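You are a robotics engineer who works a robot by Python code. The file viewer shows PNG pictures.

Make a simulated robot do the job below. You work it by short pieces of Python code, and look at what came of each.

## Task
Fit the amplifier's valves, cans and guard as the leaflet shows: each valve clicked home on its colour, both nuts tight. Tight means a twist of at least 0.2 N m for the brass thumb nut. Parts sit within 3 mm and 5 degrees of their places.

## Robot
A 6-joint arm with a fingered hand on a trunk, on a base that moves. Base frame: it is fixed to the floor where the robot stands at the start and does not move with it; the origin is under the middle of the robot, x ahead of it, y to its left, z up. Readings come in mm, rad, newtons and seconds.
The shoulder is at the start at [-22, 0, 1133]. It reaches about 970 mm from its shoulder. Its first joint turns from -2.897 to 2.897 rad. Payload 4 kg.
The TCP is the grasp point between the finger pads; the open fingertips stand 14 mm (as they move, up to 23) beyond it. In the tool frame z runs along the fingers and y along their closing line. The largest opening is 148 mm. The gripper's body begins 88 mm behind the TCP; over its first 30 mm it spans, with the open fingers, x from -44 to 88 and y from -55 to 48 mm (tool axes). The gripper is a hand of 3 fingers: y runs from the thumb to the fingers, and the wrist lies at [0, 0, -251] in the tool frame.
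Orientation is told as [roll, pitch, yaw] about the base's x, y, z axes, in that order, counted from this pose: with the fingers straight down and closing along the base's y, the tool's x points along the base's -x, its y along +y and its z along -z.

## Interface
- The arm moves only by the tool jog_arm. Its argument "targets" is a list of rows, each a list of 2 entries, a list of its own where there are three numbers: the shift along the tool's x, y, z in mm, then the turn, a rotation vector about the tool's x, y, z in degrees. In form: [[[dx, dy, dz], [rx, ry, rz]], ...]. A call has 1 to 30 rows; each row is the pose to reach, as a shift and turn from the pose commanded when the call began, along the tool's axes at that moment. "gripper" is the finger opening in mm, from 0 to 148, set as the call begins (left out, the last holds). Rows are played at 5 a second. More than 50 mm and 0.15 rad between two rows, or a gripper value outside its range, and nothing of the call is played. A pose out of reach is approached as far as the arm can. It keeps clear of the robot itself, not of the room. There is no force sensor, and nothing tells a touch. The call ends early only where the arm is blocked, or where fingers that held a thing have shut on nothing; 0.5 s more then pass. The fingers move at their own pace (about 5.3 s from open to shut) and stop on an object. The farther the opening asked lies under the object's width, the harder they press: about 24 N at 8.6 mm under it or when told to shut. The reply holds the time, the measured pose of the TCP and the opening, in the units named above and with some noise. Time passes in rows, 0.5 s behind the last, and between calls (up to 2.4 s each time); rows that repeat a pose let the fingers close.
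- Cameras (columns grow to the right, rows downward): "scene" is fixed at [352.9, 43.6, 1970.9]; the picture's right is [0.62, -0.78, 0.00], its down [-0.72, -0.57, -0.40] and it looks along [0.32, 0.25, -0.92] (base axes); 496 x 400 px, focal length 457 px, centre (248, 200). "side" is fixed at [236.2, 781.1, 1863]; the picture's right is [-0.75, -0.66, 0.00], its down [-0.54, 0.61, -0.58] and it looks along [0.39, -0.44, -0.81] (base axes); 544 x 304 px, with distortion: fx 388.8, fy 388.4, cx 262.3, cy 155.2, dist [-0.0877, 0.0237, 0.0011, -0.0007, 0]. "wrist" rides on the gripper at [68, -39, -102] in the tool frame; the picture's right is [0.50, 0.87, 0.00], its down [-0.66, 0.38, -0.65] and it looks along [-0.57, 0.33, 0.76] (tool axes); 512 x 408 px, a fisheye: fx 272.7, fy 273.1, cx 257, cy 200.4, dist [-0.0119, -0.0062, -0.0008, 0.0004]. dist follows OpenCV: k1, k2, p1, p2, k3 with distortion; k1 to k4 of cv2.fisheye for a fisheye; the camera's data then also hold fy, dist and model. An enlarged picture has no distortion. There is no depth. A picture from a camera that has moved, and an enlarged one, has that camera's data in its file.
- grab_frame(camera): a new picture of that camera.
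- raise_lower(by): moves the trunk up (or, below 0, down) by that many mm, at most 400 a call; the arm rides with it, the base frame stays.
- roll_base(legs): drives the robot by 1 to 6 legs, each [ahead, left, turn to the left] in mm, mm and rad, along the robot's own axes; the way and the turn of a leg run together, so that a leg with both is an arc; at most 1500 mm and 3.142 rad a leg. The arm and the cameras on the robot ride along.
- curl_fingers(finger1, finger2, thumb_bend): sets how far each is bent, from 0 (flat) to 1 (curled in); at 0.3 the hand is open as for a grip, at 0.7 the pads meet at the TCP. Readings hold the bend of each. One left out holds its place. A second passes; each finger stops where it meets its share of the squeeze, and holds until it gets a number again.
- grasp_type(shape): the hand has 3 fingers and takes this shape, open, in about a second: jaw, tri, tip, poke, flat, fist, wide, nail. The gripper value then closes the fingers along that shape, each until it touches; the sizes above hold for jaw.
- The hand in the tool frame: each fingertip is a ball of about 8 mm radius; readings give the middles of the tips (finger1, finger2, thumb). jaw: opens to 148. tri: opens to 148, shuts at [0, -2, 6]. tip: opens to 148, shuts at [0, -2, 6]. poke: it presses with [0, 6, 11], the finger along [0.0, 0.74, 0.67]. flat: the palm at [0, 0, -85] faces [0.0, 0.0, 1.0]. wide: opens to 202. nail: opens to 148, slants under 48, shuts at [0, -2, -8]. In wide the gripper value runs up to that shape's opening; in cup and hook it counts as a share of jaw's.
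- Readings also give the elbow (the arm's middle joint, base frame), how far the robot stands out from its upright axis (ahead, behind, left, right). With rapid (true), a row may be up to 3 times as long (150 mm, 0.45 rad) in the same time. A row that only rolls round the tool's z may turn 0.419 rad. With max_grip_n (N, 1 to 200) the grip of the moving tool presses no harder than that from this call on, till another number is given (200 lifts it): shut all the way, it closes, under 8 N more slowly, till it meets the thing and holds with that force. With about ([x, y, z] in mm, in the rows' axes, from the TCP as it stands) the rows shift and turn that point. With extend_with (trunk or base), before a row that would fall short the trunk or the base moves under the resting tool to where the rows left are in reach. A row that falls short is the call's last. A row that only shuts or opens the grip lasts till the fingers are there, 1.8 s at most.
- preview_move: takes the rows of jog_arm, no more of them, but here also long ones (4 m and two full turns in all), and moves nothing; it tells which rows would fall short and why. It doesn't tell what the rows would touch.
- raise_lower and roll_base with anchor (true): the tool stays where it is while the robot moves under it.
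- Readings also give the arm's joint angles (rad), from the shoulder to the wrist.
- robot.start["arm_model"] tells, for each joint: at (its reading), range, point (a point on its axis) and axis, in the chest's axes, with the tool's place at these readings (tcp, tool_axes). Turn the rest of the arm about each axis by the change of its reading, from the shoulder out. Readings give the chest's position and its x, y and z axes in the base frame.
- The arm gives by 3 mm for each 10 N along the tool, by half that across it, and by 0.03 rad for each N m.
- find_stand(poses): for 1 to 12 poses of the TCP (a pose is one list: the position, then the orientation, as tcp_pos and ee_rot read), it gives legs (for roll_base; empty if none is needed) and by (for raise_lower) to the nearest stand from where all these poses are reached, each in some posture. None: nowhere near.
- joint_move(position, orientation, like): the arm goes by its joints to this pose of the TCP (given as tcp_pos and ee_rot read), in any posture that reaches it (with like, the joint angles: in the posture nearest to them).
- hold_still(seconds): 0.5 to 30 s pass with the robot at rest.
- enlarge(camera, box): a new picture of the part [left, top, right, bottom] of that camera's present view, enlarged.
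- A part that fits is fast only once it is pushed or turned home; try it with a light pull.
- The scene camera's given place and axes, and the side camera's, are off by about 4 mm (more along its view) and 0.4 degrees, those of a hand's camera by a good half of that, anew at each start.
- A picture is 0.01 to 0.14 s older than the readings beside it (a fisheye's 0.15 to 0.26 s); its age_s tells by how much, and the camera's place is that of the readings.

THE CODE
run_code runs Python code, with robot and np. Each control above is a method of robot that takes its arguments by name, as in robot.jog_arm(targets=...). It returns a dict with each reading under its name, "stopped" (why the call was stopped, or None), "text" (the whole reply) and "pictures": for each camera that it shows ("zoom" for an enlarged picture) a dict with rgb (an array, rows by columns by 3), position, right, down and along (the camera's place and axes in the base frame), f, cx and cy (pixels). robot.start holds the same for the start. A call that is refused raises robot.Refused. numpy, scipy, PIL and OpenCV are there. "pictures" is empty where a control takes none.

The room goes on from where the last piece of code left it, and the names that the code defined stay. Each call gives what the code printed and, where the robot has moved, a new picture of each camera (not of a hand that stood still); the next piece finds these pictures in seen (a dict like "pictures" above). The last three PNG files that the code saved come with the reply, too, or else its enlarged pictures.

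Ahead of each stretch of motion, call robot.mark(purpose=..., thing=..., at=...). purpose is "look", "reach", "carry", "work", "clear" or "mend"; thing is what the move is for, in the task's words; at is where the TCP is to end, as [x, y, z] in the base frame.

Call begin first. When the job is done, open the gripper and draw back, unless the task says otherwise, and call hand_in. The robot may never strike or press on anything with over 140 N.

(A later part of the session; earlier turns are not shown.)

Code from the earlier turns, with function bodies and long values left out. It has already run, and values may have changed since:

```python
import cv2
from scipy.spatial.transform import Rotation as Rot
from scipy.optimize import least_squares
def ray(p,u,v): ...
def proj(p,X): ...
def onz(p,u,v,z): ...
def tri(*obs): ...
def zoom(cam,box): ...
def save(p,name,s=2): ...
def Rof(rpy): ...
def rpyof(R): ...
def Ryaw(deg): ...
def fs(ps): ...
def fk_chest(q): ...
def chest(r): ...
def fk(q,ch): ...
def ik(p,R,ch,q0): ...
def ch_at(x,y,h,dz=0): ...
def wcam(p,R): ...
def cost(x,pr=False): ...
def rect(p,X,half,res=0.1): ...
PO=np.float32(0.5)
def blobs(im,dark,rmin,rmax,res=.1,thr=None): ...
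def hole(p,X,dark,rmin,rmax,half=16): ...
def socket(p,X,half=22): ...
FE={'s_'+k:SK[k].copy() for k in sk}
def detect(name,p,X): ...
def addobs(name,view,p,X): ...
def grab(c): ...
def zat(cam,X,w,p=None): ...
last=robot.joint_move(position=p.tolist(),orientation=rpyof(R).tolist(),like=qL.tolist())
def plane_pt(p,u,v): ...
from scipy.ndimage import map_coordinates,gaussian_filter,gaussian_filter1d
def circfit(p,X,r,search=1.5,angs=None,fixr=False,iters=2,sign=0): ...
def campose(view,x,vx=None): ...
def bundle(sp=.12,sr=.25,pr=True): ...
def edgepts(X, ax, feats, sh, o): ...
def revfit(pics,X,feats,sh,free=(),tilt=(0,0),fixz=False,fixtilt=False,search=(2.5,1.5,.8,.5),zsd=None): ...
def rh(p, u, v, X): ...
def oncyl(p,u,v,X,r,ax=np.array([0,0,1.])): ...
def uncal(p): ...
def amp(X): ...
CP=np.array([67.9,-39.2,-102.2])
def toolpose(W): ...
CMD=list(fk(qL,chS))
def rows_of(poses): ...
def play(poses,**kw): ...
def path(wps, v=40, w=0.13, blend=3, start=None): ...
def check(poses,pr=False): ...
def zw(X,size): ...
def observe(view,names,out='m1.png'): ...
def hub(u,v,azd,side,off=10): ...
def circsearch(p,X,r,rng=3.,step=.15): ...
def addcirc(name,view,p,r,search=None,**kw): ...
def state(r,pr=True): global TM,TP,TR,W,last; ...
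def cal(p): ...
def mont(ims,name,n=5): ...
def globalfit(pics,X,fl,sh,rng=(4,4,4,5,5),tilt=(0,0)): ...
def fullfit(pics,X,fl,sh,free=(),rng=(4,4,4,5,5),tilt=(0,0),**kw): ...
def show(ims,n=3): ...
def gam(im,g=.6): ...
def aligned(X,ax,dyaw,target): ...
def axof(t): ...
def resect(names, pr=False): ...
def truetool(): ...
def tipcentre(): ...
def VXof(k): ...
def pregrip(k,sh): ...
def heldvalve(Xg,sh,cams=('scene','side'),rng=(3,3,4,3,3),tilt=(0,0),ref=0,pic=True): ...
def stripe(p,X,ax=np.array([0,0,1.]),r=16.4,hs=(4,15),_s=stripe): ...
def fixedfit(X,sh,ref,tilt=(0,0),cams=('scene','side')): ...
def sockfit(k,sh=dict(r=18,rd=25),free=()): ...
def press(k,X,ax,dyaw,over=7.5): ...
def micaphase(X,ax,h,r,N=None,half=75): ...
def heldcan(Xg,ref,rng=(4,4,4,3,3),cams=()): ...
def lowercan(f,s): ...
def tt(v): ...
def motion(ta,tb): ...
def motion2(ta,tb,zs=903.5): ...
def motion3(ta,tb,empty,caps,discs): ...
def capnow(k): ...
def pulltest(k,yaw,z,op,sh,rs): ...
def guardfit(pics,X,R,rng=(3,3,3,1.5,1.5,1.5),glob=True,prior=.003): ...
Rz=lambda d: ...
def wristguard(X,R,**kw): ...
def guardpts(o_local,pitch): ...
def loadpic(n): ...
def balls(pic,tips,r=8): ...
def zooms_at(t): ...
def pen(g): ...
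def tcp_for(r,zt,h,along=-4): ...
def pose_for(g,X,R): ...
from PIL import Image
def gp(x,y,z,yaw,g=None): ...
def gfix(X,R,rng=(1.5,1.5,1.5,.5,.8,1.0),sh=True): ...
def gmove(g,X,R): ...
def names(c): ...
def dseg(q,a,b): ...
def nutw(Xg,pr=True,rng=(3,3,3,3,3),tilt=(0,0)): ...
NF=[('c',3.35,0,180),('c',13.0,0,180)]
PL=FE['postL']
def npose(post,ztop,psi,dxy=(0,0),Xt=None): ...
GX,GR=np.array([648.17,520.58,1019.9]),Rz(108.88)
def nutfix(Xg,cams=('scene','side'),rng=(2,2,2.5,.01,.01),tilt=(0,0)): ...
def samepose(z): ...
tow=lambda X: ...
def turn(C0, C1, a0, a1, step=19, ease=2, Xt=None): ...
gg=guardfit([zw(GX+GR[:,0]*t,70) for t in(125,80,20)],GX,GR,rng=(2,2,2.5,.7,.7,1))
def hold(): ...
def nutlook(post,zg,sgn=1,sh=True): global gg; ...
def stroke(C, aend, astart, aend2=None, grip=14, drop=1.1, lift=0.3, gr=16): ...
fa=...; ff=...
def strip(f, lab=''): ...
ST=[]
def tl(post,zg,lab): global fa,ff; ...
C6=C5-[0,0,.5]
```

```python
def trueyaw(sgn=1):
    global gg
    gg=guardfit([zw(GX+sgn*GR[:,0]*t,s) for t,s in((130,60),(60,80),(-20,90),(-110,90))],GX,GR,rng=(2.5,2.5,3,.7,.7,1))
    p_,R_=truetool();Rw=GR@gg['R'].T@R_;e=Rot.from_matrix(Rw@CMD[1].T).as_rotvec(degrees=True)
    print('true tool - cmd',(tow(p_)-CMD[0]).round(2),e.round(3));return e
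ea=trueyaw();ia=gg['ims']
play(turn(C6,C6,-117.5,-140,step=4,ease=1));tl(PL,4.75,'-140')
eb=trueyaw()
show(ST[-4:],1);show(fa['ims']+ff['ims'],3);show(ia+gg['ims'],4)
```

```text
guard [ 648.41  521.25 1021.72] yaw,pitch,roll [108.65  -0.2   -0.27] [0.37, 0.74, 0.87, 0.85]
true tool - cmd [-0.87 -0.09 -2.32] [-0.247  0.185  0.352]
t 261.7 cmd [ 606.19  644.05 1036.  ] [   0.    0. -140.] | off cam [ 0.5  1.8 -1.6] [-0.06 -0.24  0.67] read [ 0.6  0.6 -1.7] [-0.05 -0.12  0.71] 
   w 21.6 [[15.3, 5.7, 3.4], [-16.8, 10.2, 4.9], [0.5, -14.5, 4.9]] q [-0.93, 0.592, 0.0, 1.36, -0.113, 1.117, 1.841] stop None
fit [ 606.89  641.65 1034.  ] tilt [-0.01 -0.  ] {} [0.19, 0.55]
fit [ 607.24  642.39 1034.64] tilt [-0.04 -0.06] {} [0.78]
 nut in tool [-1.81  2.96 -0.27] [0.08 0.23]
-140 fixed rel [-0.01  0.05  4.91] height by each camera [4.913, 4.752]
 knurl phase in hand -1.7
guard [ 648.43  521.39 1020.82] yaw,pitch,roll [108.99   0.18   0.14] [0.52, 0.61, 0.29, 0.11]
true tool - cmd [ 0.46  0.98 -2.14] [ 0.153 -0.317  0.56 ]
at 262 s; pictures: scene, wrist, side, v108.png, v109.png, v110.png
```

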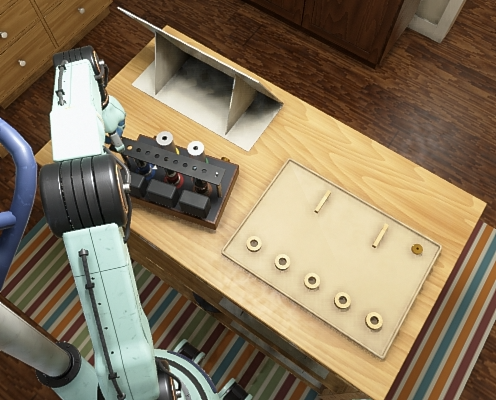

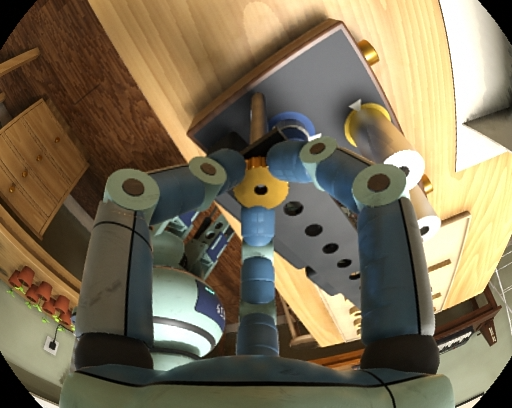

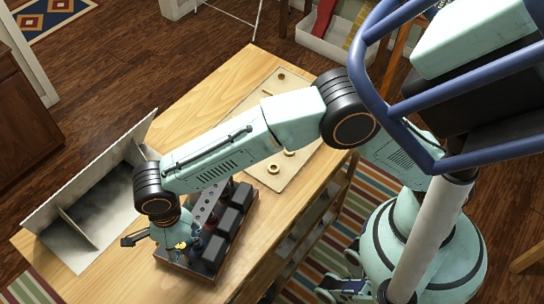

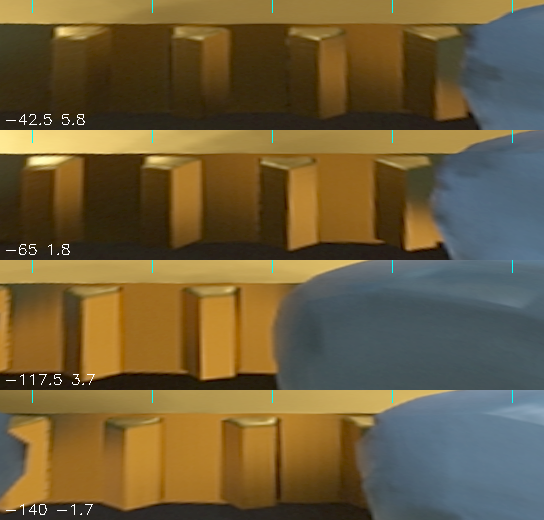

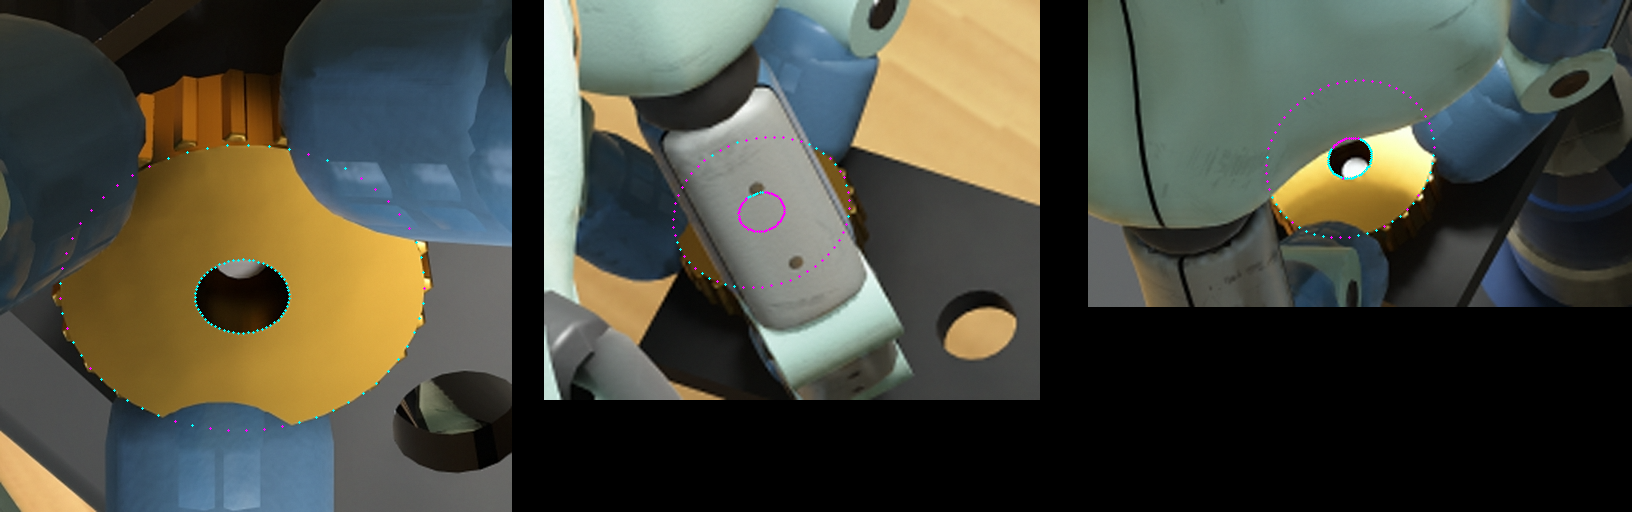

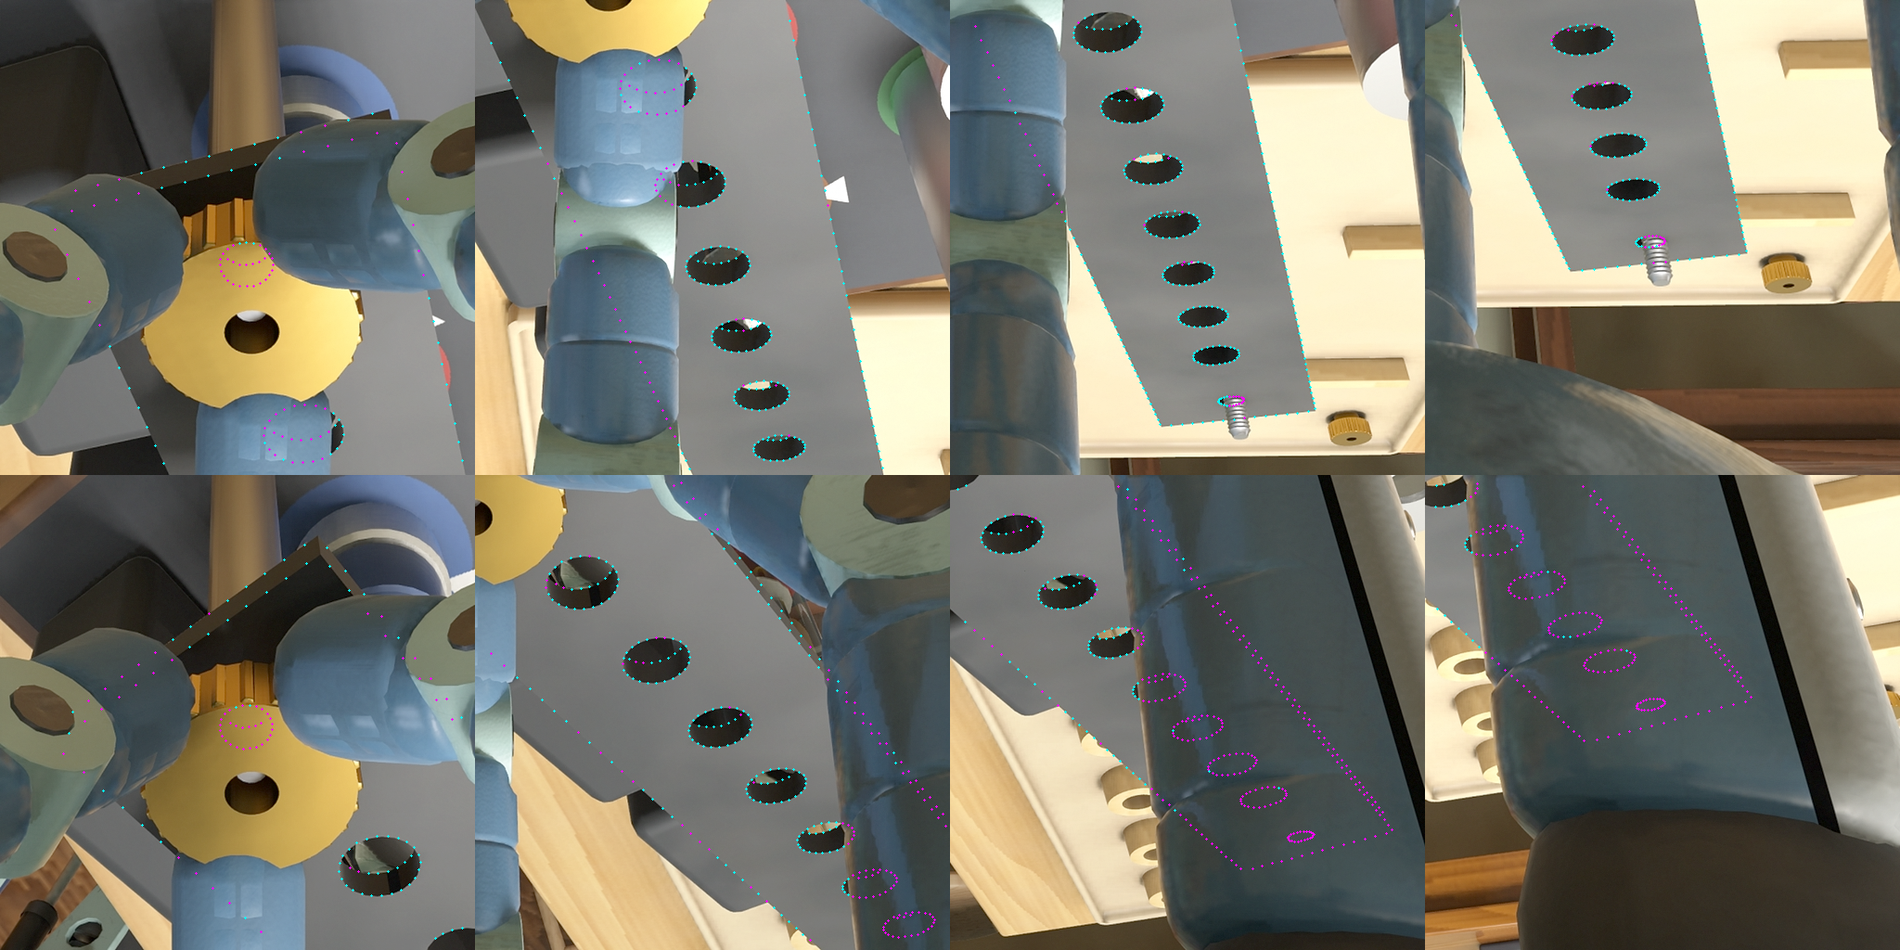

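```python
play(turn(C6,C6,-140,-150,step=4,ease=1));tl(PL,4.75,'-150')
ec=trueyaw();qa=last['joint angles'][-1]
robot.mark(purpose='clear',thing='first thumb nut',at=[float(PL[0]),float(PL[1]),1075.])
play(hold(),gripper=38);tl(PL,4.75,'open')
ed=trueyaw();print('spring-back deg',(ec-ed).round(2),'N m',np.radians(ec[2]-ed[2])/.03,'j7',last['joint angles'][-1]-qa)
show(ST[-4:],1);show(fa['ims']+ff['ims'],3)
```

```text
t 263.0 cmd [ 606.54  644.28 1036.  ] [   0.    0. -150.] | off cam [ 4.6  6.3 -0.6] [ 0.22 -0.05  0.2 ] read [ 4.1  9.2 -0.8] [ 0.23 -0.06  0.06] 
   w 18.5 [[8.2, 7.1, 2.7], [-10.5, -10.6, -3.9], [-0.4, -8.9, 2.6]] q [-0.929, 0.6, 0.0, 1.34, -0.108, 1.122, 2.018] stop None
fit [ 605.63  641.32 1033.69] tilt [0.01 0.01] {} [0.65, 0.23]
fit [ 611.17  642.83 1034.8 ] tilt [0.26 0.15] {} [0.78]
 nut in tool [-3.84  6.7   0.58] [ 0.45 -0.16]
-150 fixed rel [-1.28 -0.28  4.6 ] height by each camera [3.475, 2.845]
 knurl phase in hand -2.9
guard [ 650.66  521.81 1021.2 ] yaw,pitch,roll [108.05  -0.07  -1.22] [0.39, 0.32, 0.14, 0.15]
true tool - cmd [ 0.51  4.57 -2.11] [-0.239  1.087  1.023]
t 264.5 cmd [ 606.54  644.28 1036.  ] [   0.    0. -150.] | off cam [0.1 0.2 0.1] [-0.09 -0.04 -0.15] read [ 1.  -0.1 -0.8] [-0.19  0.09 -0.11] 
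   w 37.5 [[23.2, 13.8, 5.5], [-23.6, 14.5, 6.1], [-0.2, -27.3, 6.4]] q [-0.927, 0.593, 0.0, 1.354, -0.112, 1.124, 2.025] stop None
fit [ 606.04  641.17 1033.23] tilt [-0.01 -0.01] {} [0.2, 0.58]
fit [ 605.41  641.89 1035.23] tilt [-0.12 -0.01] {} [0.92]
 nut in tool [-2.3   1.62  0.85] [-0.12  0.05]
open fixed rel [-0.86 -0.42  4.13] height by each camera [2.91, 2.678]
 knurl phase in hand -5.7
guard [ 647.25  521.35 1021.39] yaw,pitch,roll [109.28   0.03  -0.01] [0.62, 0.57, 0.25, 0.1]
true tool - cmd [ 1.85 -0.33 -1.34] [-0.065 -0.021 -0.551]
spring-back deg [-0.17  1.11  1.57] N m 0.9159926069409132 j7 0.007000000000000117
at 264 s; pictures: scene, wrist, side, v111.png, v112.png
```

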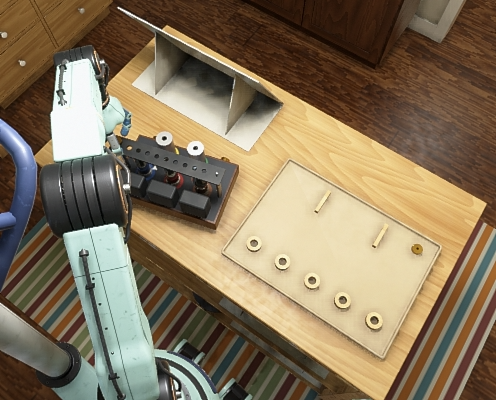

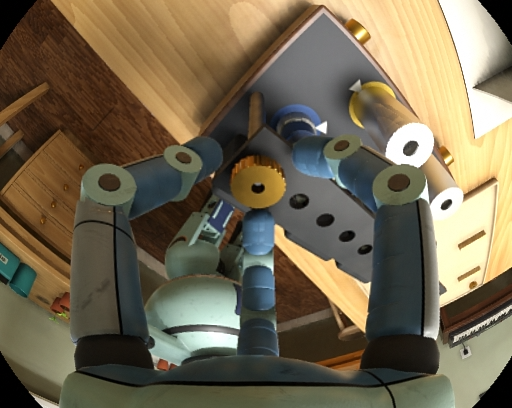

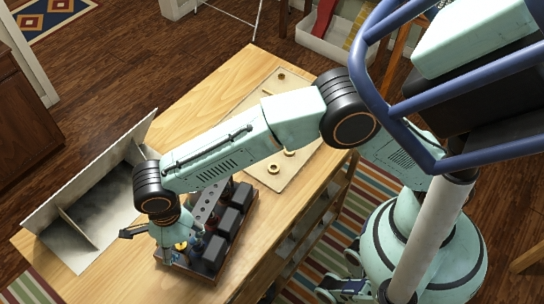

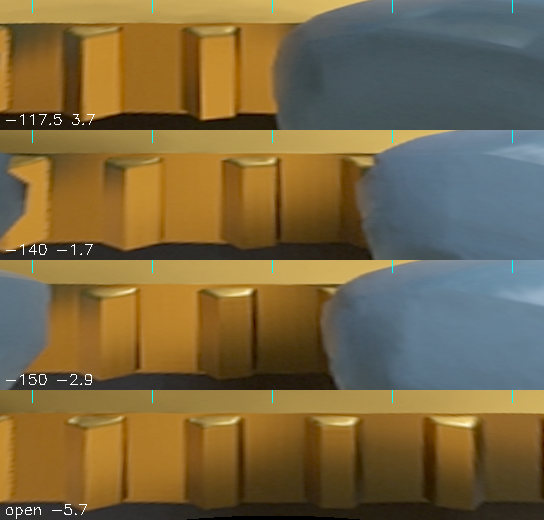

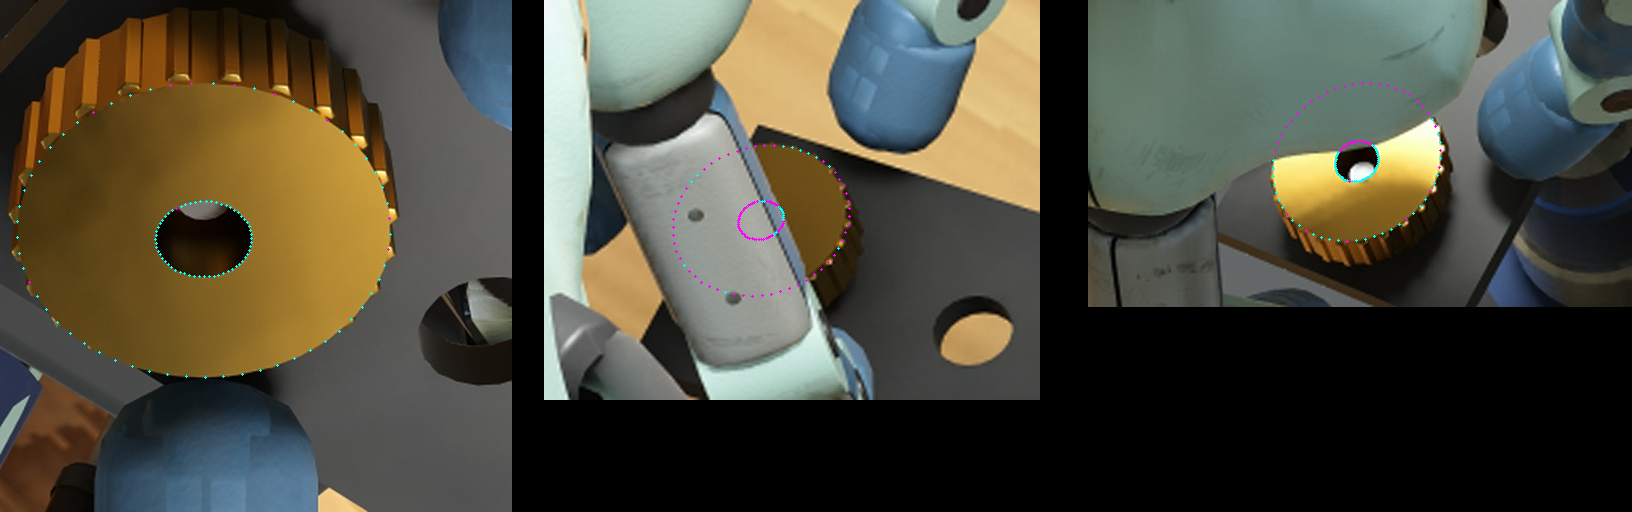

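```python
import glob,os,json
fs=sorted(glob.glob('*_zoom.png'),key=lambda s:int(s.split('_')[0]));print(os.getcwd(),len(fs),fs[-3:])
if not fs:
    r=robot.enlarge(camera='wrist',box=[220,150,300,230]);print(r['text'],{k:v for k,v in r['pictures']['zoom'].items() if k!='rgb'})
else: print(Image.open(fs[-1]).info)
```

```text
/workdir/runs/start0 0 []
6.28 times; it has an f, cx and cy of its own {'position': array([ 645.9,  712.4, 1138.2]), 'right': array([ 0.865, -0.502,  0.002]), 'down': array([-0.38 , -0.653,  0.655]), 'along': array([-0.328, -0.567, -0.756]), 'f': 1712.5, 'cx': 236.4, 'cy': 323.2, 'age_s': 0.195}
at 264 s; pictures: 979_zoom.png
```

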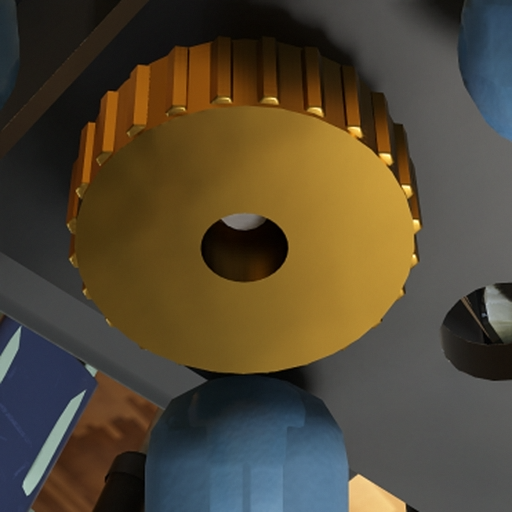

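```python
print([f for f in sorted(glob.glob('v*.png'))][-16:])
# (file, x0, y0, nut in tool, nut's turn since the last stroke began)
SV=[('v099.png',0,0,(-.95,2.44,.43),-318),('v099.png',0,512,(.25,1.9,.39),0),('v101.png',0,0,(.6,2.73,-.27),126),('v103.png',0,0,(.38,2.75,-.33),166),('v105.png',0,0,(.87,2.77,-.27),185),('v107.png',0,0,(-.3,3.02,-.4),213),('v109.png',0,0,(-1.81,2.96,-.27),225),('v112.png',0,0,(-2.3,1.62,.85),232)]
ims=[]
for fn,x0_,y0_,Xt_,ang in SV:
    if not os.path.exists(fn): print('missing',fn);continue
    im=np.array(Image.open(fn).convert('RGB'))[y0_:y0_+512,x0_:x0_+512]
    m=((im==(0,255,255)).all(2)|(im==(255,0,255)).all(2));v_,u_=np.nonzero(m);c_=np.array([u_.mean(),v_.mean()]);inn=np.hypot(u_-c_[0],v_-c_[1])<90
    d=np.array(Xt_)-CP;D_=np.linalg.norm(d);d/=D_;e1=np.cross([0,0,1.],d);e1/=np.linalg.norm(e1);e2=np.cross(d,e1);A0=np.stack([e1,e2,d],1)
    def back(x,u,v,h=0):
        A=A0@Rot.from_rotvec(x[:3]).as_matrix();r_=np.stack([(u-255.5)/x[3],(v-255.5)/x[3],np.ones(len(u))],1)@A.T
        return (CP+r_*((Xt_[2]+h-CP[2])/r_[:,2:]))[:,:2]-Xt_[:2]
    s=least_squares(lambda x:np.linalg.norm(back(x,u_,v_),axis=1)-np.where(inn,3.35,13),[0,0,0,1800],x_scale=[.01,.01,.01,10]);xx=s.x
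    def fw(L):
        c=(L+Xt_-CP)@(A0@Rot.from_rotvec(xx[:3]).as_matrix());return c[:,:2]/c[:,2:]*xx[3]+255.5
    a0=np.arctan2(d[1],d[0]);aa=a0+np.radians(np.arange(-25,26,2));hh=np.arange(3.9,7,.01);A_,H_=np.meshgrid(aa,hh)
    uv=fw(np.stack([2*np.cos(A_),2*np.sin(A_),H_],-1).reshape(-1,3));pr=map_coordinates(im[...,2].astype(float),[uv[:,1],uv[:,0]],order=3).reshape(A_.shape).mean(1)
    g=gaussian_filter1d(pr,8,order=1);w_=abs(hh-(5.39-ang/360))<.4;j=np.where(w_,g,-9).argmax();k=slice(j-25,j+26);hc=(hh[k]*np.maximum(g[k],0)**2).sum()/(np.maximum(g[k],0)**2).sum()
    print(fn,ang,'depth %.3f'%hc,'less the turn %.3f'%(hc+ang/360))
    gx_,gy_=np.meshgrid(np.arange(-14,14,.1),np.arange(-14,14,.1));psi={-318:-197+0,0:-197,126:-5,166:-42.5,185:-65,213:-117.5,225:-140,232:-150}[ang]
    L=np.stack([gx_,gy_,0*gx_],-1).reshape(-1,3)@Rz(ang+psi).T;uv=fw(L).astype(np.float32)
    t=cv2.remap(np.log(im[...,0].astype(np.float32)+im[...,1]+5),uv[:,0].reshape(gx_.shape),uv[:,1].reshape(gx_.shape),cv2.INTER_LINEAR);t=gaussian_filter(t,1.5)-gaussian_filter(t,9)
    ims.append(np.repeat(np.clip(128+t*4000,0,255).astype(np.uint8)[...,None],3,2))
if ims: show(ims,4)
```

```text
['v097.png', 'v098.png', 'v099.png', 'v100.png', 'v101.png', 'v102.png', 'v103.png', 'v104.png', 'v105.png', 'v106.png', 'v107.png', 'v108.png', 'v109.png', 'v110.png', 'v111.png', 'v112.png']
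code122:18: RuntimeWarning: invalid value encountered in scalar divide
  g=gaussian_filter1d(pr,8,order=1);w_=abs(hh-(5.39-ang/360))<.4;j=np.where(w_,g,-9).argmax();k=slice(j-25,j+26);hc=(hh[k]*np.maximum(g[k],0)**2).sum()/(np.maximum(g[k],0)**2).sum()
v099.png -318 depth nan less the turn nan
v099.png 0 depth 5.036 less the turn 5.036
v101.png 126 depth 4.590 less the turn 4.940
v103.png 166 depth 4.732 less the turn 5.193
v105.png 185 depth 4.552 less the turn 5.066
v107.png 213 depth 4.320 less the turn 4.911
v109.png 225 depth 4.768 less the turn 5.393
v112.png 232 depth 4.750 less the turn 5.395
at 264 s; pictures: v113.png
```

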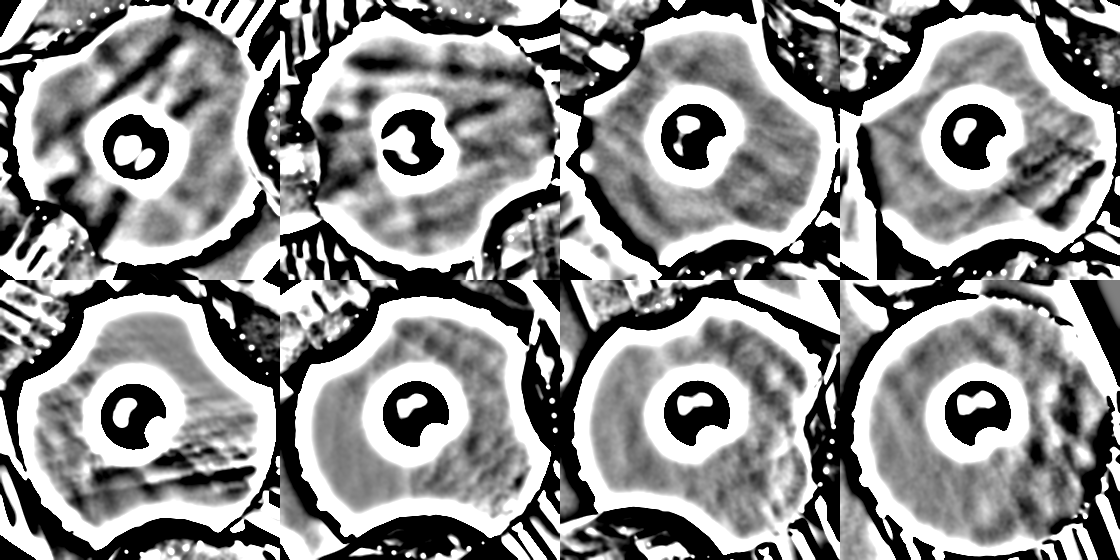

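```python
def tipdepth(im,Xt_,guess,rot=0):
    Xt_=np.array(Xt_,float)
    m=((im==(0,255,255)).all(2)|(im==(255,0,255)).all(2));v_,u_=np.nonzero(m);c_=np.array([u_.mean(),v_.mean()]);inn=np.hypot(u_-c_[0],v_-c_[1])<90
    d=Xt_-CP;d/=np.linalg.norm(d);e1=-np.cross([0,0,1.],d);e1/=np.linalg.norm(e1);e2=np.cross(d,e1);A0=np.stack([e1,e2,d],1)
    def back(x,u,v):
        A=A0@Rot.from_rotvec(x[:3]).as_matrix();r_=np.stack([(u-255.5)/x[3],(v-255.5)/x[3],np.ones(len(u))],1)@A.T
        return (CP+r_*((Xt_[2]-CP[2])/r_[:,2:]))[:,:2]-Xt_[:2]
    s=least_squares(lambda x:np.linalg.norm(back(x,u_,v_),axis=1)-np.where(inn,3.35,13),[0,0,0,1800],x_scale=[.01,.01,.01,10]);xx=s.x
    def fw(L):
        c=(L+Xt_-CP)@(A0@Rot.from_rotvec(xx[:3]).as_matrix());return c[:,:2]/c[:,2:]*xx[3]+255.5
    a0=np.arctan2(d[1],d[0]);aa=a0+np.radians(np.arange(-25,26,2));hh=np.arange(3.5,7.5,.01);A_,H_=np.meshgrid(aa,hh)
    uv=fw(np.stack([2*np.cos(A_),2*np.sin(A_),H_],-1).reshape(-1,3));pr=map_coordinates((im[...,2]/255.)**2.2,[uv[:,1],uv[:,0]],order=3).reshape(A_.shape).mean(1)
    g=gaussian_filter1d(pr,8,order=1);w_=abs(hh-guess)<.4;j=np.where(w_,g,-9).argmax();k=slice(j-25,j+26);hc=(hh[k]*np.maximum(g[k],0)**2).sum()/(np.maximum(g[k],0)**2).sum()
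    gx_,gy_=np.meshgrid(np.arange(-14,14,.1),np.arange(-14,14,.1))
    L=np.stack([gx_,gy_,0*gx_],-1).reshape(-1,3)@Rz(rot).T;uv=fw(L).astype(np.float32)
    t=cv2.remap(np.log(im[...,0].astype(np.float32)+im[...,1]+5),uv[:,0].reshape(gx_.shape),uv[:,1].reshape(gx_.shape),cv2.INTER_LINEAR);t=gaussian_filter(t,1.5)-gaussian_filter(t,9)
    return hc,s.fun.std(),np.repeat(np.clip(128+t*4000,0,255).astype(np.uint8)[...,None],3,2)
ims=[]
for (fn,x0_,y0_,Xt_,ang),psi in zip(SV,[-197,-197,-5,-42.5,-65,-117.5,-140,-150]):
    im=np.array(Image.open(fn).convert('RGB'))[y0_:y0_+512,x0_:x0_+512]
    hc,sd,t=tipdepth(im,Xt_,5.39-ang/360,ang+psi);print(fn,ang,'depth %.3f less the turn %.3f sd %.3f'%(hc,hc+ang/360,sd));ims.append(t)
for i in range(3):
    fa=nutw(TP+TR@fa['Xt']);print('now',tipdepth(fa['ims'][0],fa['Xt'],4.75)[0])
show(ims,4)
```

```text
v099.png -318 depth 6.781 less the turn 5.897 sd 0.061
v099.png 0 depth 5.390 less the turn 5.390 sd 0.062
v101.png 126 depth 5.025 less the turn 5.375 sd 0.062
v103.png 166 depth 5.382 less the turn 5.843 sd 0.062
v105.png 185 depth 5.332 less the turn 5.846 sd 0.061
v107.png 213 depth 5.262 less the turn 5.854 sd 0.062
v109.png 225 depth 4.746 less the turn 5.371 sd 0.061
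v112.png 232 depth 4.916 less the turn 5.560 sd 0.058
fit [ 605.55  642.13 1035.6 ] tilt [-0.31 -0.16] {} [0.89]
 nut in tool [-2.06  1.48  0.49] [-0.36  0.09]
now 4.895595477100915
fit [ 605.51  642.08 1035.5 ] tilt [-0.29 -0.11] {} [0.88]
 nut in tool [-2.12  1.5   0.58] [-0.31  0.05]
now 4.886319375701971
fit [ 605.51  642.09 1035.51] tilt [-0.31 -0.1 ] {} [0.88]
 nut in tool [-2.12  1.5   0.58] [-0.32  0.04]
now 4.885798996601813
at 264 s; pictures: v114.png
```

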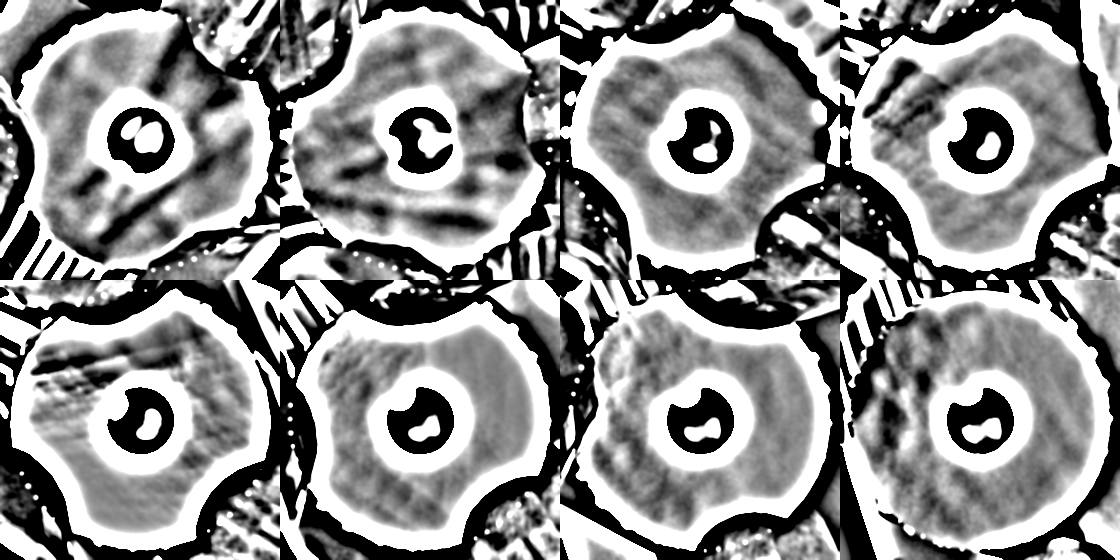

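```python
for (fn,x0_,y0_,Xt_,ang),psi in zip(SV,[-197,-197,-5,-42.5,-65,-117.5,-140,-150]):
    im=np.array(Image.open(fn).convert('RGB'))[y0_:y0_+512,x0_:x0_+512]
    hc,sd,t=tipdepth(im,Xt_,5.85-ang/360,ang+psi);print(fn,ang,'depth %.3f less the turn %.3f sd %.3f'%(hc,hc+ang/360,sd))
for i in range(4):
    fa=nutw(TP+TR@fa['Xt']+np.random.randn(3)*.4);print('now',tipdepth(fa['ims'][0],fa['Xt'],5.2)[0]+232/360)
```

```text
v099.png -318 depth 6.851 less the turn 5.968 sd 0.061
v099.png 0 depth 5.391 less the turn 5.391 sd 0.062
v101.png 126 depth 5.027 less the turn 5.377 sd 0.062
v103.png 166 depth 5.459 less the turn 5.920 sd 0.062
v105.png 185 depth 5.721 less the turn 6.235 sd 0.061
v107.png 213 depth 5.382 less the turn 5.974 sd 0.062
v109.png 225 depth 4.758 less the turn 5.383 sd 0.061
v112.png 232 depth 4.916 less the turn 5.560 sd 0.058
fit [ 605.55  642.11 1035.6 ] tilt [-0.22 -0.14] {} [0.88]
 nut in tool [-2.07  1.49  0.48] [-0.26  0.11]
now 5.543019609792752
fit [ 605.52  642.08 1035.53] tilt [-0.24 -0.16] {} [0.88]
 nut in tool [-2.11  1.5   0.55] [-0.3   0.12]
now 5.548331270340532
fit [ 605.54  642.13 1035.59] tilt [-0.3  -0.16] {} [0.89]
 nut in tool [-2.07  1.48  0.49] [-0.34  0.09]
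now 5.54138999044199
fit [ 605.5   642.07 1035.48] tilt [-0.2  -0.11] {} [0.88]
 nut in tool [-2.14  1.51  0.6 ] [-0.24  0.1 ]
now 5.524666399275622
at 264 s; pictures: 984_zoom.png, 985_zoom.png, 986_zoom.png
```

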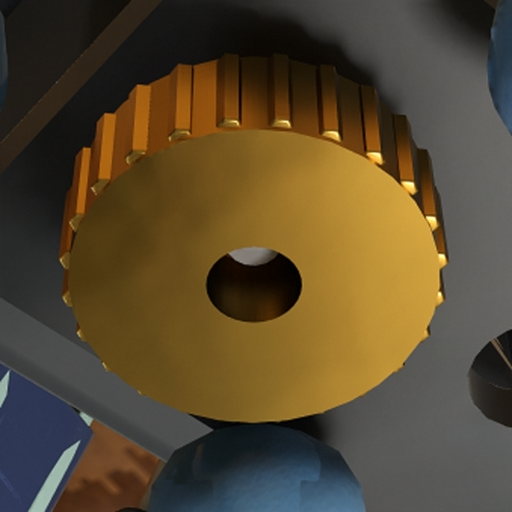

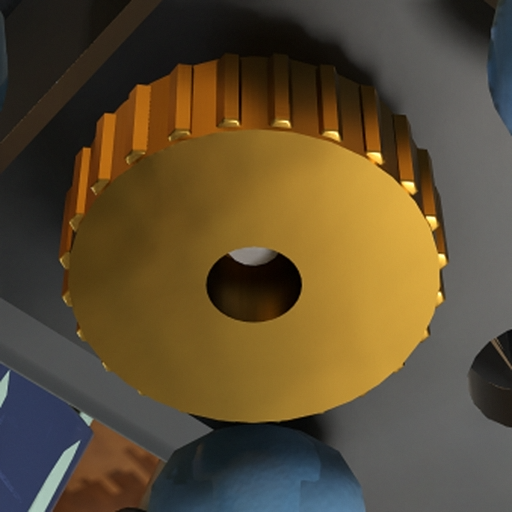

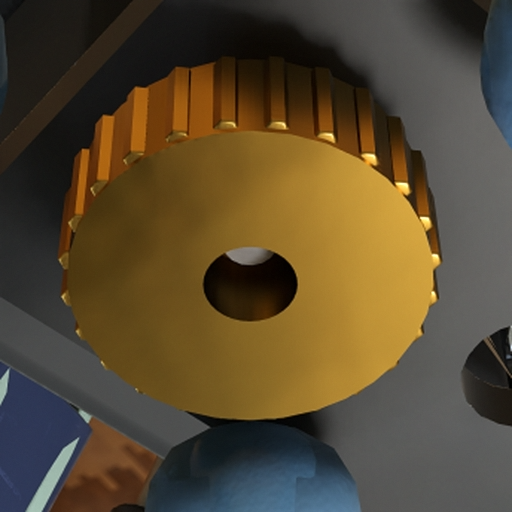

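```python
ims=[]
for fn,x0_,y0_,Xt_,ang in SV:
    im=np.array(Image.open(fn).convert('RGB'))[y0_:y0_+512,x0_:x0_+512]
    m=((im==(0,255,255)).all(2)|(im==(255,0,255)).all(2));v_,u_=np.nonzero(m);inn=np.hypot(u_-u_.mean(),v_-v_.mean())<90;cu,cv_=u_[inn].mean(),v_[inn].mean()
    M_=np.array([[4,0,220-4*cu],[0,4,200-4*cv_]]);t=np.ascontiguousarray(gam(cv2.warpAffine(im,M_,(440,380),flags=cv2.INTER_CUBIC),.7));cv2.putText(t,str(ang),(5,20),0,.7,(0,0,0),2);ims.append(t)
show(ims,4)
zs=[zat('side',PL+[0,0,4.8],22),zat('scene',PL+[0,0,4.8],22),zat('side',FE['postR'],22),zat('scene',FE['postR'],22)]
fR=fullfit(zs[2:],FE['postR'],[[('c',2.,0,180),('s',3.,-8,-3.5)]]*2,{},rng=(1.5,1.5,.5,.01,.01),fixtilt=True);print('postR shift',(fR['X']-FE['postR']).round(2))
fL=fullfit(zs[:2],PL+[-1,0,4.8],[NF]*2,{},rng=(1.5,1.5,.5,.01,.01),fixtilt=True);print('nut',(fL['X']-PL).round(2))
gf=guardfit([zat('side',GX+GR[:,0]*100,48),zat('side',GX-GR[:,0]*110,48),zat('scene',GX-GR[:,0]*100,48),zat('scene',GX+GR[:,0]*90,48)],GX,GR,rng=(1.5,1.5,1,.6,.3,.8))
show(fL['ims']+fR['ims']+gf['ims'],4)
```

```text
fit [ 690.43  399.55 1029.06] tilt [-0.01  0.01] {} [0.13, 0.86]
postR shift [ 0.05  0.15 -0.02]
fit [ 606.05  641.17 1033.22] tilt [ 0. -0.] {} [0.6, 0.26]
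nut [-0.86 -0.43  4.12]
guard [ 647.6   520.71 1019.45] yaw,pitch,roll [109.35  -0.19  -0.39] [0.13, 0.1, 0.86, 0.71]
at 264 s; pictures: v115.png, v116.png
```

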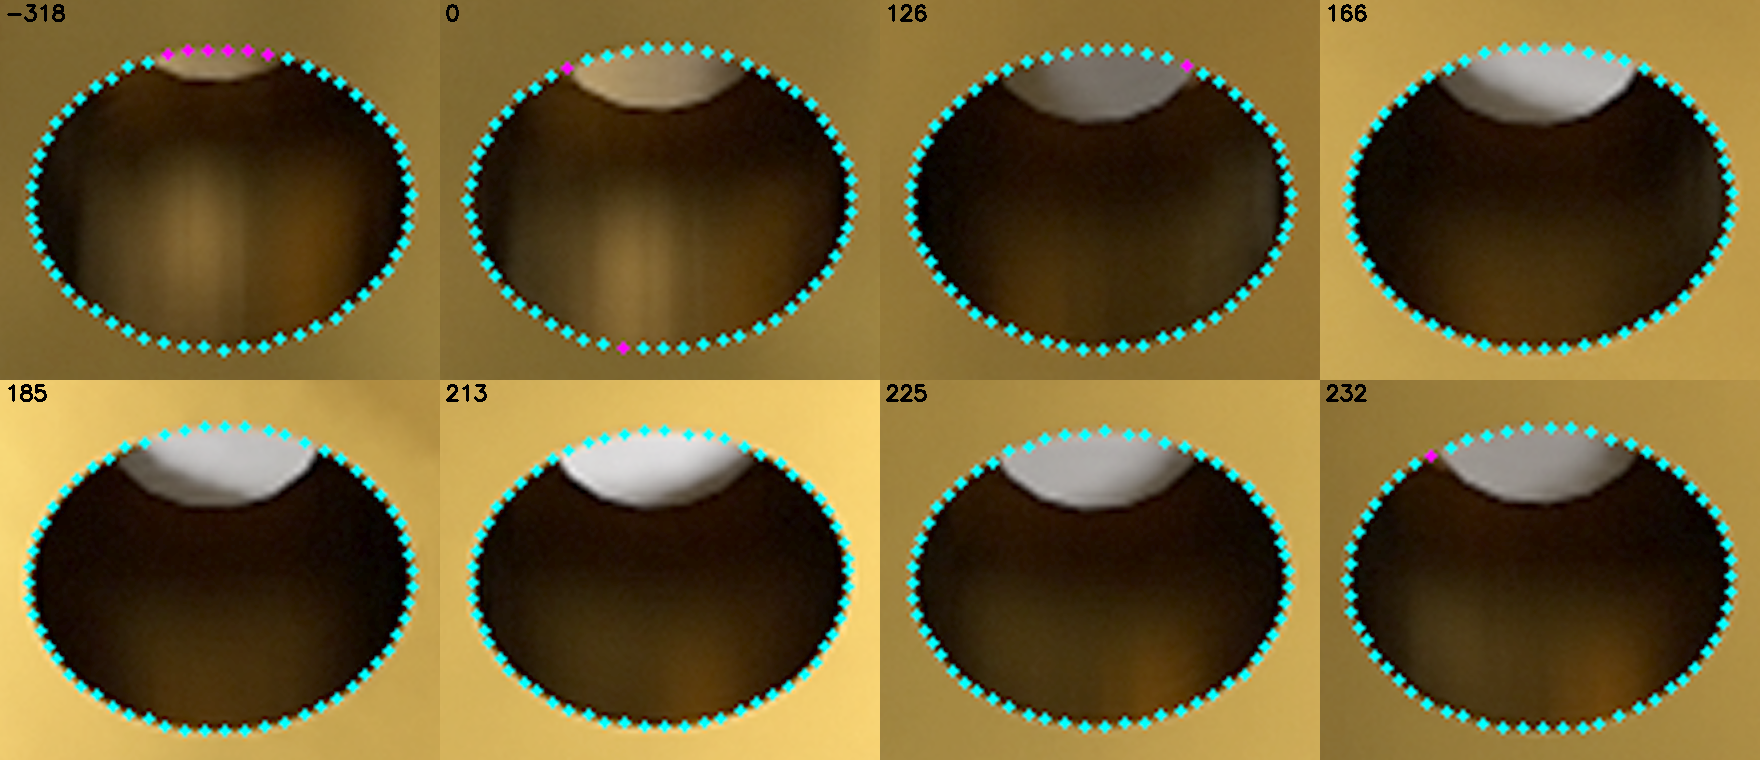

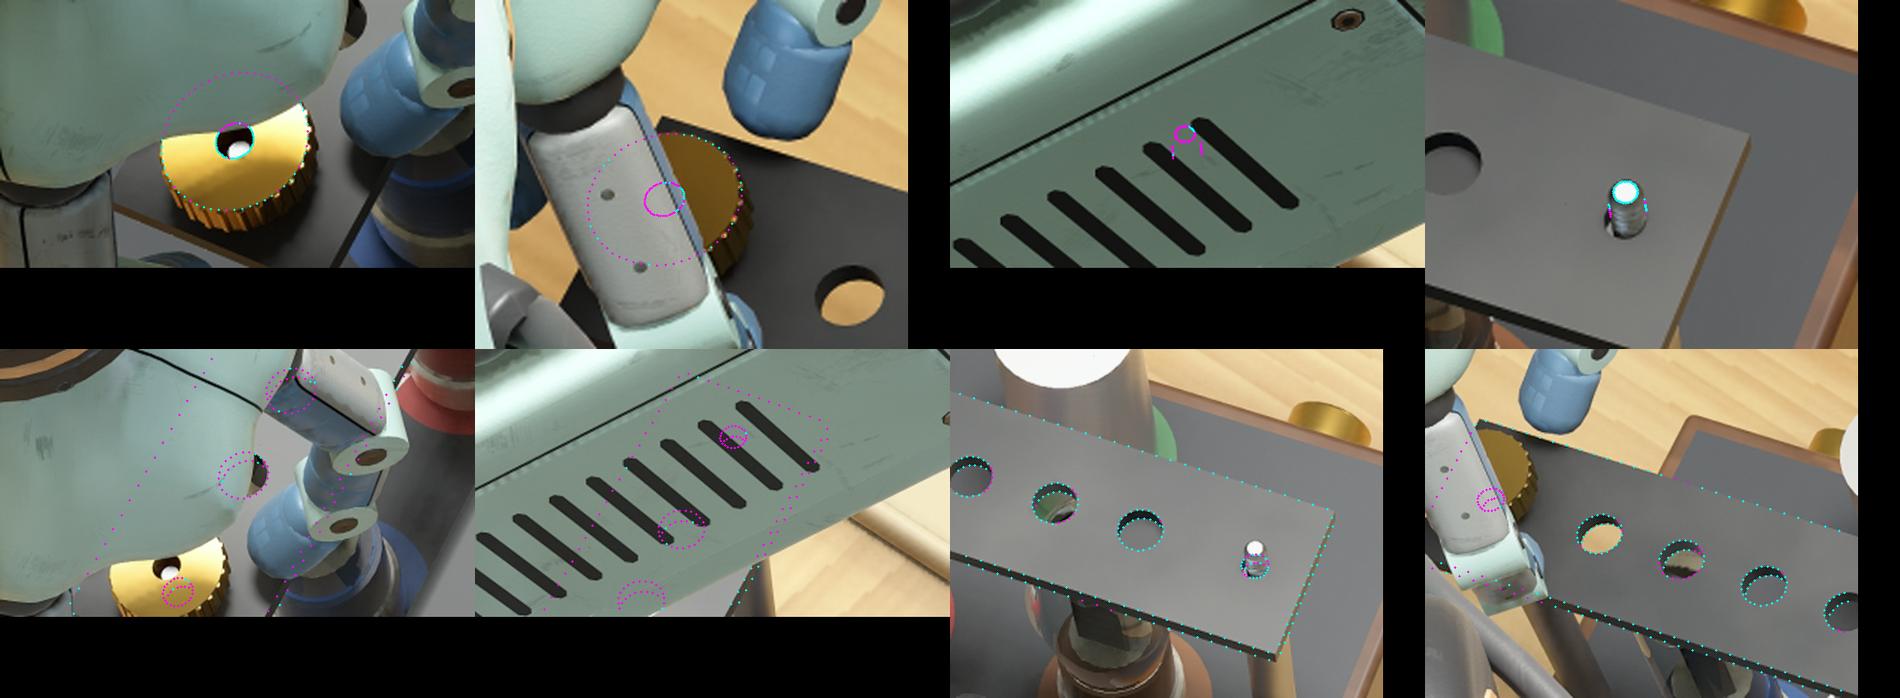

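```python
def depth(f,guess=4.8):
    c=cal(f['z']);d=f['X']-c['position'];a0=np.arctan2(d[1],d[0]);aa=a0+np.radians(np.arange(-30,31,2));hh=np.arange(3,8,.01);A_,H_=np.meshgrid(aa,hh)
    Xh=revfit([f['z']],f['X'],[NF[0]],{},fixz=True,fixtilt=True,search=(.4,.4))['X']
    uv=proj(c,Xh+np.stack([2*np.cos(A_),2*np.sin(A_),-H_],-1).reshape(-1,3))-PO
    pr=map_coordinates(np.sqrt(c['rgb'][...,2]+8.),[uv[:,1],uv[:,0]],order=3).reshape(A_.shape).mean(1)
    g=gaussian_filter1d(pr,8,order=1);j=np.where(abs(hh-guess)<.7,g,-9).argmax();k=slice(j-25,j+26);return round(float((hh[k]*np.maximum(g[k],0)**2).sum()/(np.maximum(g[k],0)**2).sum()),3)
def tw(lab,sgn=1,guess=4.8,yaw=True):
    global fa
    fa=nutw(TP+TR@np.array([0,1.,0]),rng=(4,4,3,2,2));print(lab,'DEPTH',depth(fa,guess));ST.append(strip(fa,lab))
    print(' tips about the nut',[(round(float(np.degrees(np.arctan2(t[1]-fa['Xt'][1],t[0]-fa['Xt'][0])))),round(float(np.hypot(*(np.array(t[:2])-fa['Xt'][:2]))),1)) for t in last['fingertips']])
    NI.append(fa['ims'][0])
    if yaw: return trueyaw(sgn)
NI=[];ST=[]
GX=GX+[-.62,-.1,0];GR=Rz(108.88+.3)
tw('open')
robot.mark(purpose='mend',thing='first thumb nut',at=[float(PL[0]-1.3),float(PL[1]-.3),1035.])
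XZ=np.array([0,0.,-.8]);C7=C6+[-1.9,-.3,0]
play(turn(CMD[0]+CMD[1]@XZ,C7,-150,-35,step=20,ease=2,Xt=XZ));e0=tw('-35 open')
show(ST,1);show(NI,3)
```

```text
fit [ 605.49  642.07 1035.45] tilt [-0.21 -0.15] {} [0.88]
 nut in tool [-2.14  1.5   0.63] [-0.27  0.13]
open DEPTH 4.855
 knurl phase in hand -5.4
 tips about the nut [(26, 28.2), (149, 25.1), (-86, 28.9)]
guard [ 647.24  521.31 1021.32] yaw,pitch,roll [109.29   0.04  -0.04] [0.62, 0.6, 0.24, 0.11]
true tool - cmd [ 0.63 -0.6  -1.25] [-0.064  0.009 -0.262]
t 266.5 cmd [ 605.75  641.85 1036.  ] [  0.   0. -35.] | off cam [-0.3 -0.1 -0.8] [-0.05  0.19  0.04] read [-0.2  0.9 -0.1] [0.07 0.09 0.11] 
   w 37.6 [[23.2, 13.8, 5.5], [-23.7, 14.3, 6.6], [-0.2, -27.3, 6.4]] q [-0.925, 0.586, 0.0, 1.367, -0.108, 1.117, 0.014] stop None
fit [ 606.75  640.55 1034.16] tilt [ 0.04 -0.04] {} [0.88]
 nut in tool [-1.72 -0.22  1.08] [ 0.07 -0.17]
-35 open DEPTH 4.866
 knurl phase in hand 2.0
 tips about the nut [(29, 28.6), (147, 26.3), (-87, 27.1)]
guard [ 649.72  520.37 1020.33] yaw,pitch,roll [109.87   0.04   0.07] [0.66, 0.35, 0.46, 0.7]
true tool - cmd [-1.    0.49 -1.09] [ 0.012  0.143 -0.654]
at 267 s; pictures: scene, wrist, side, v117.png, v118.png
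```

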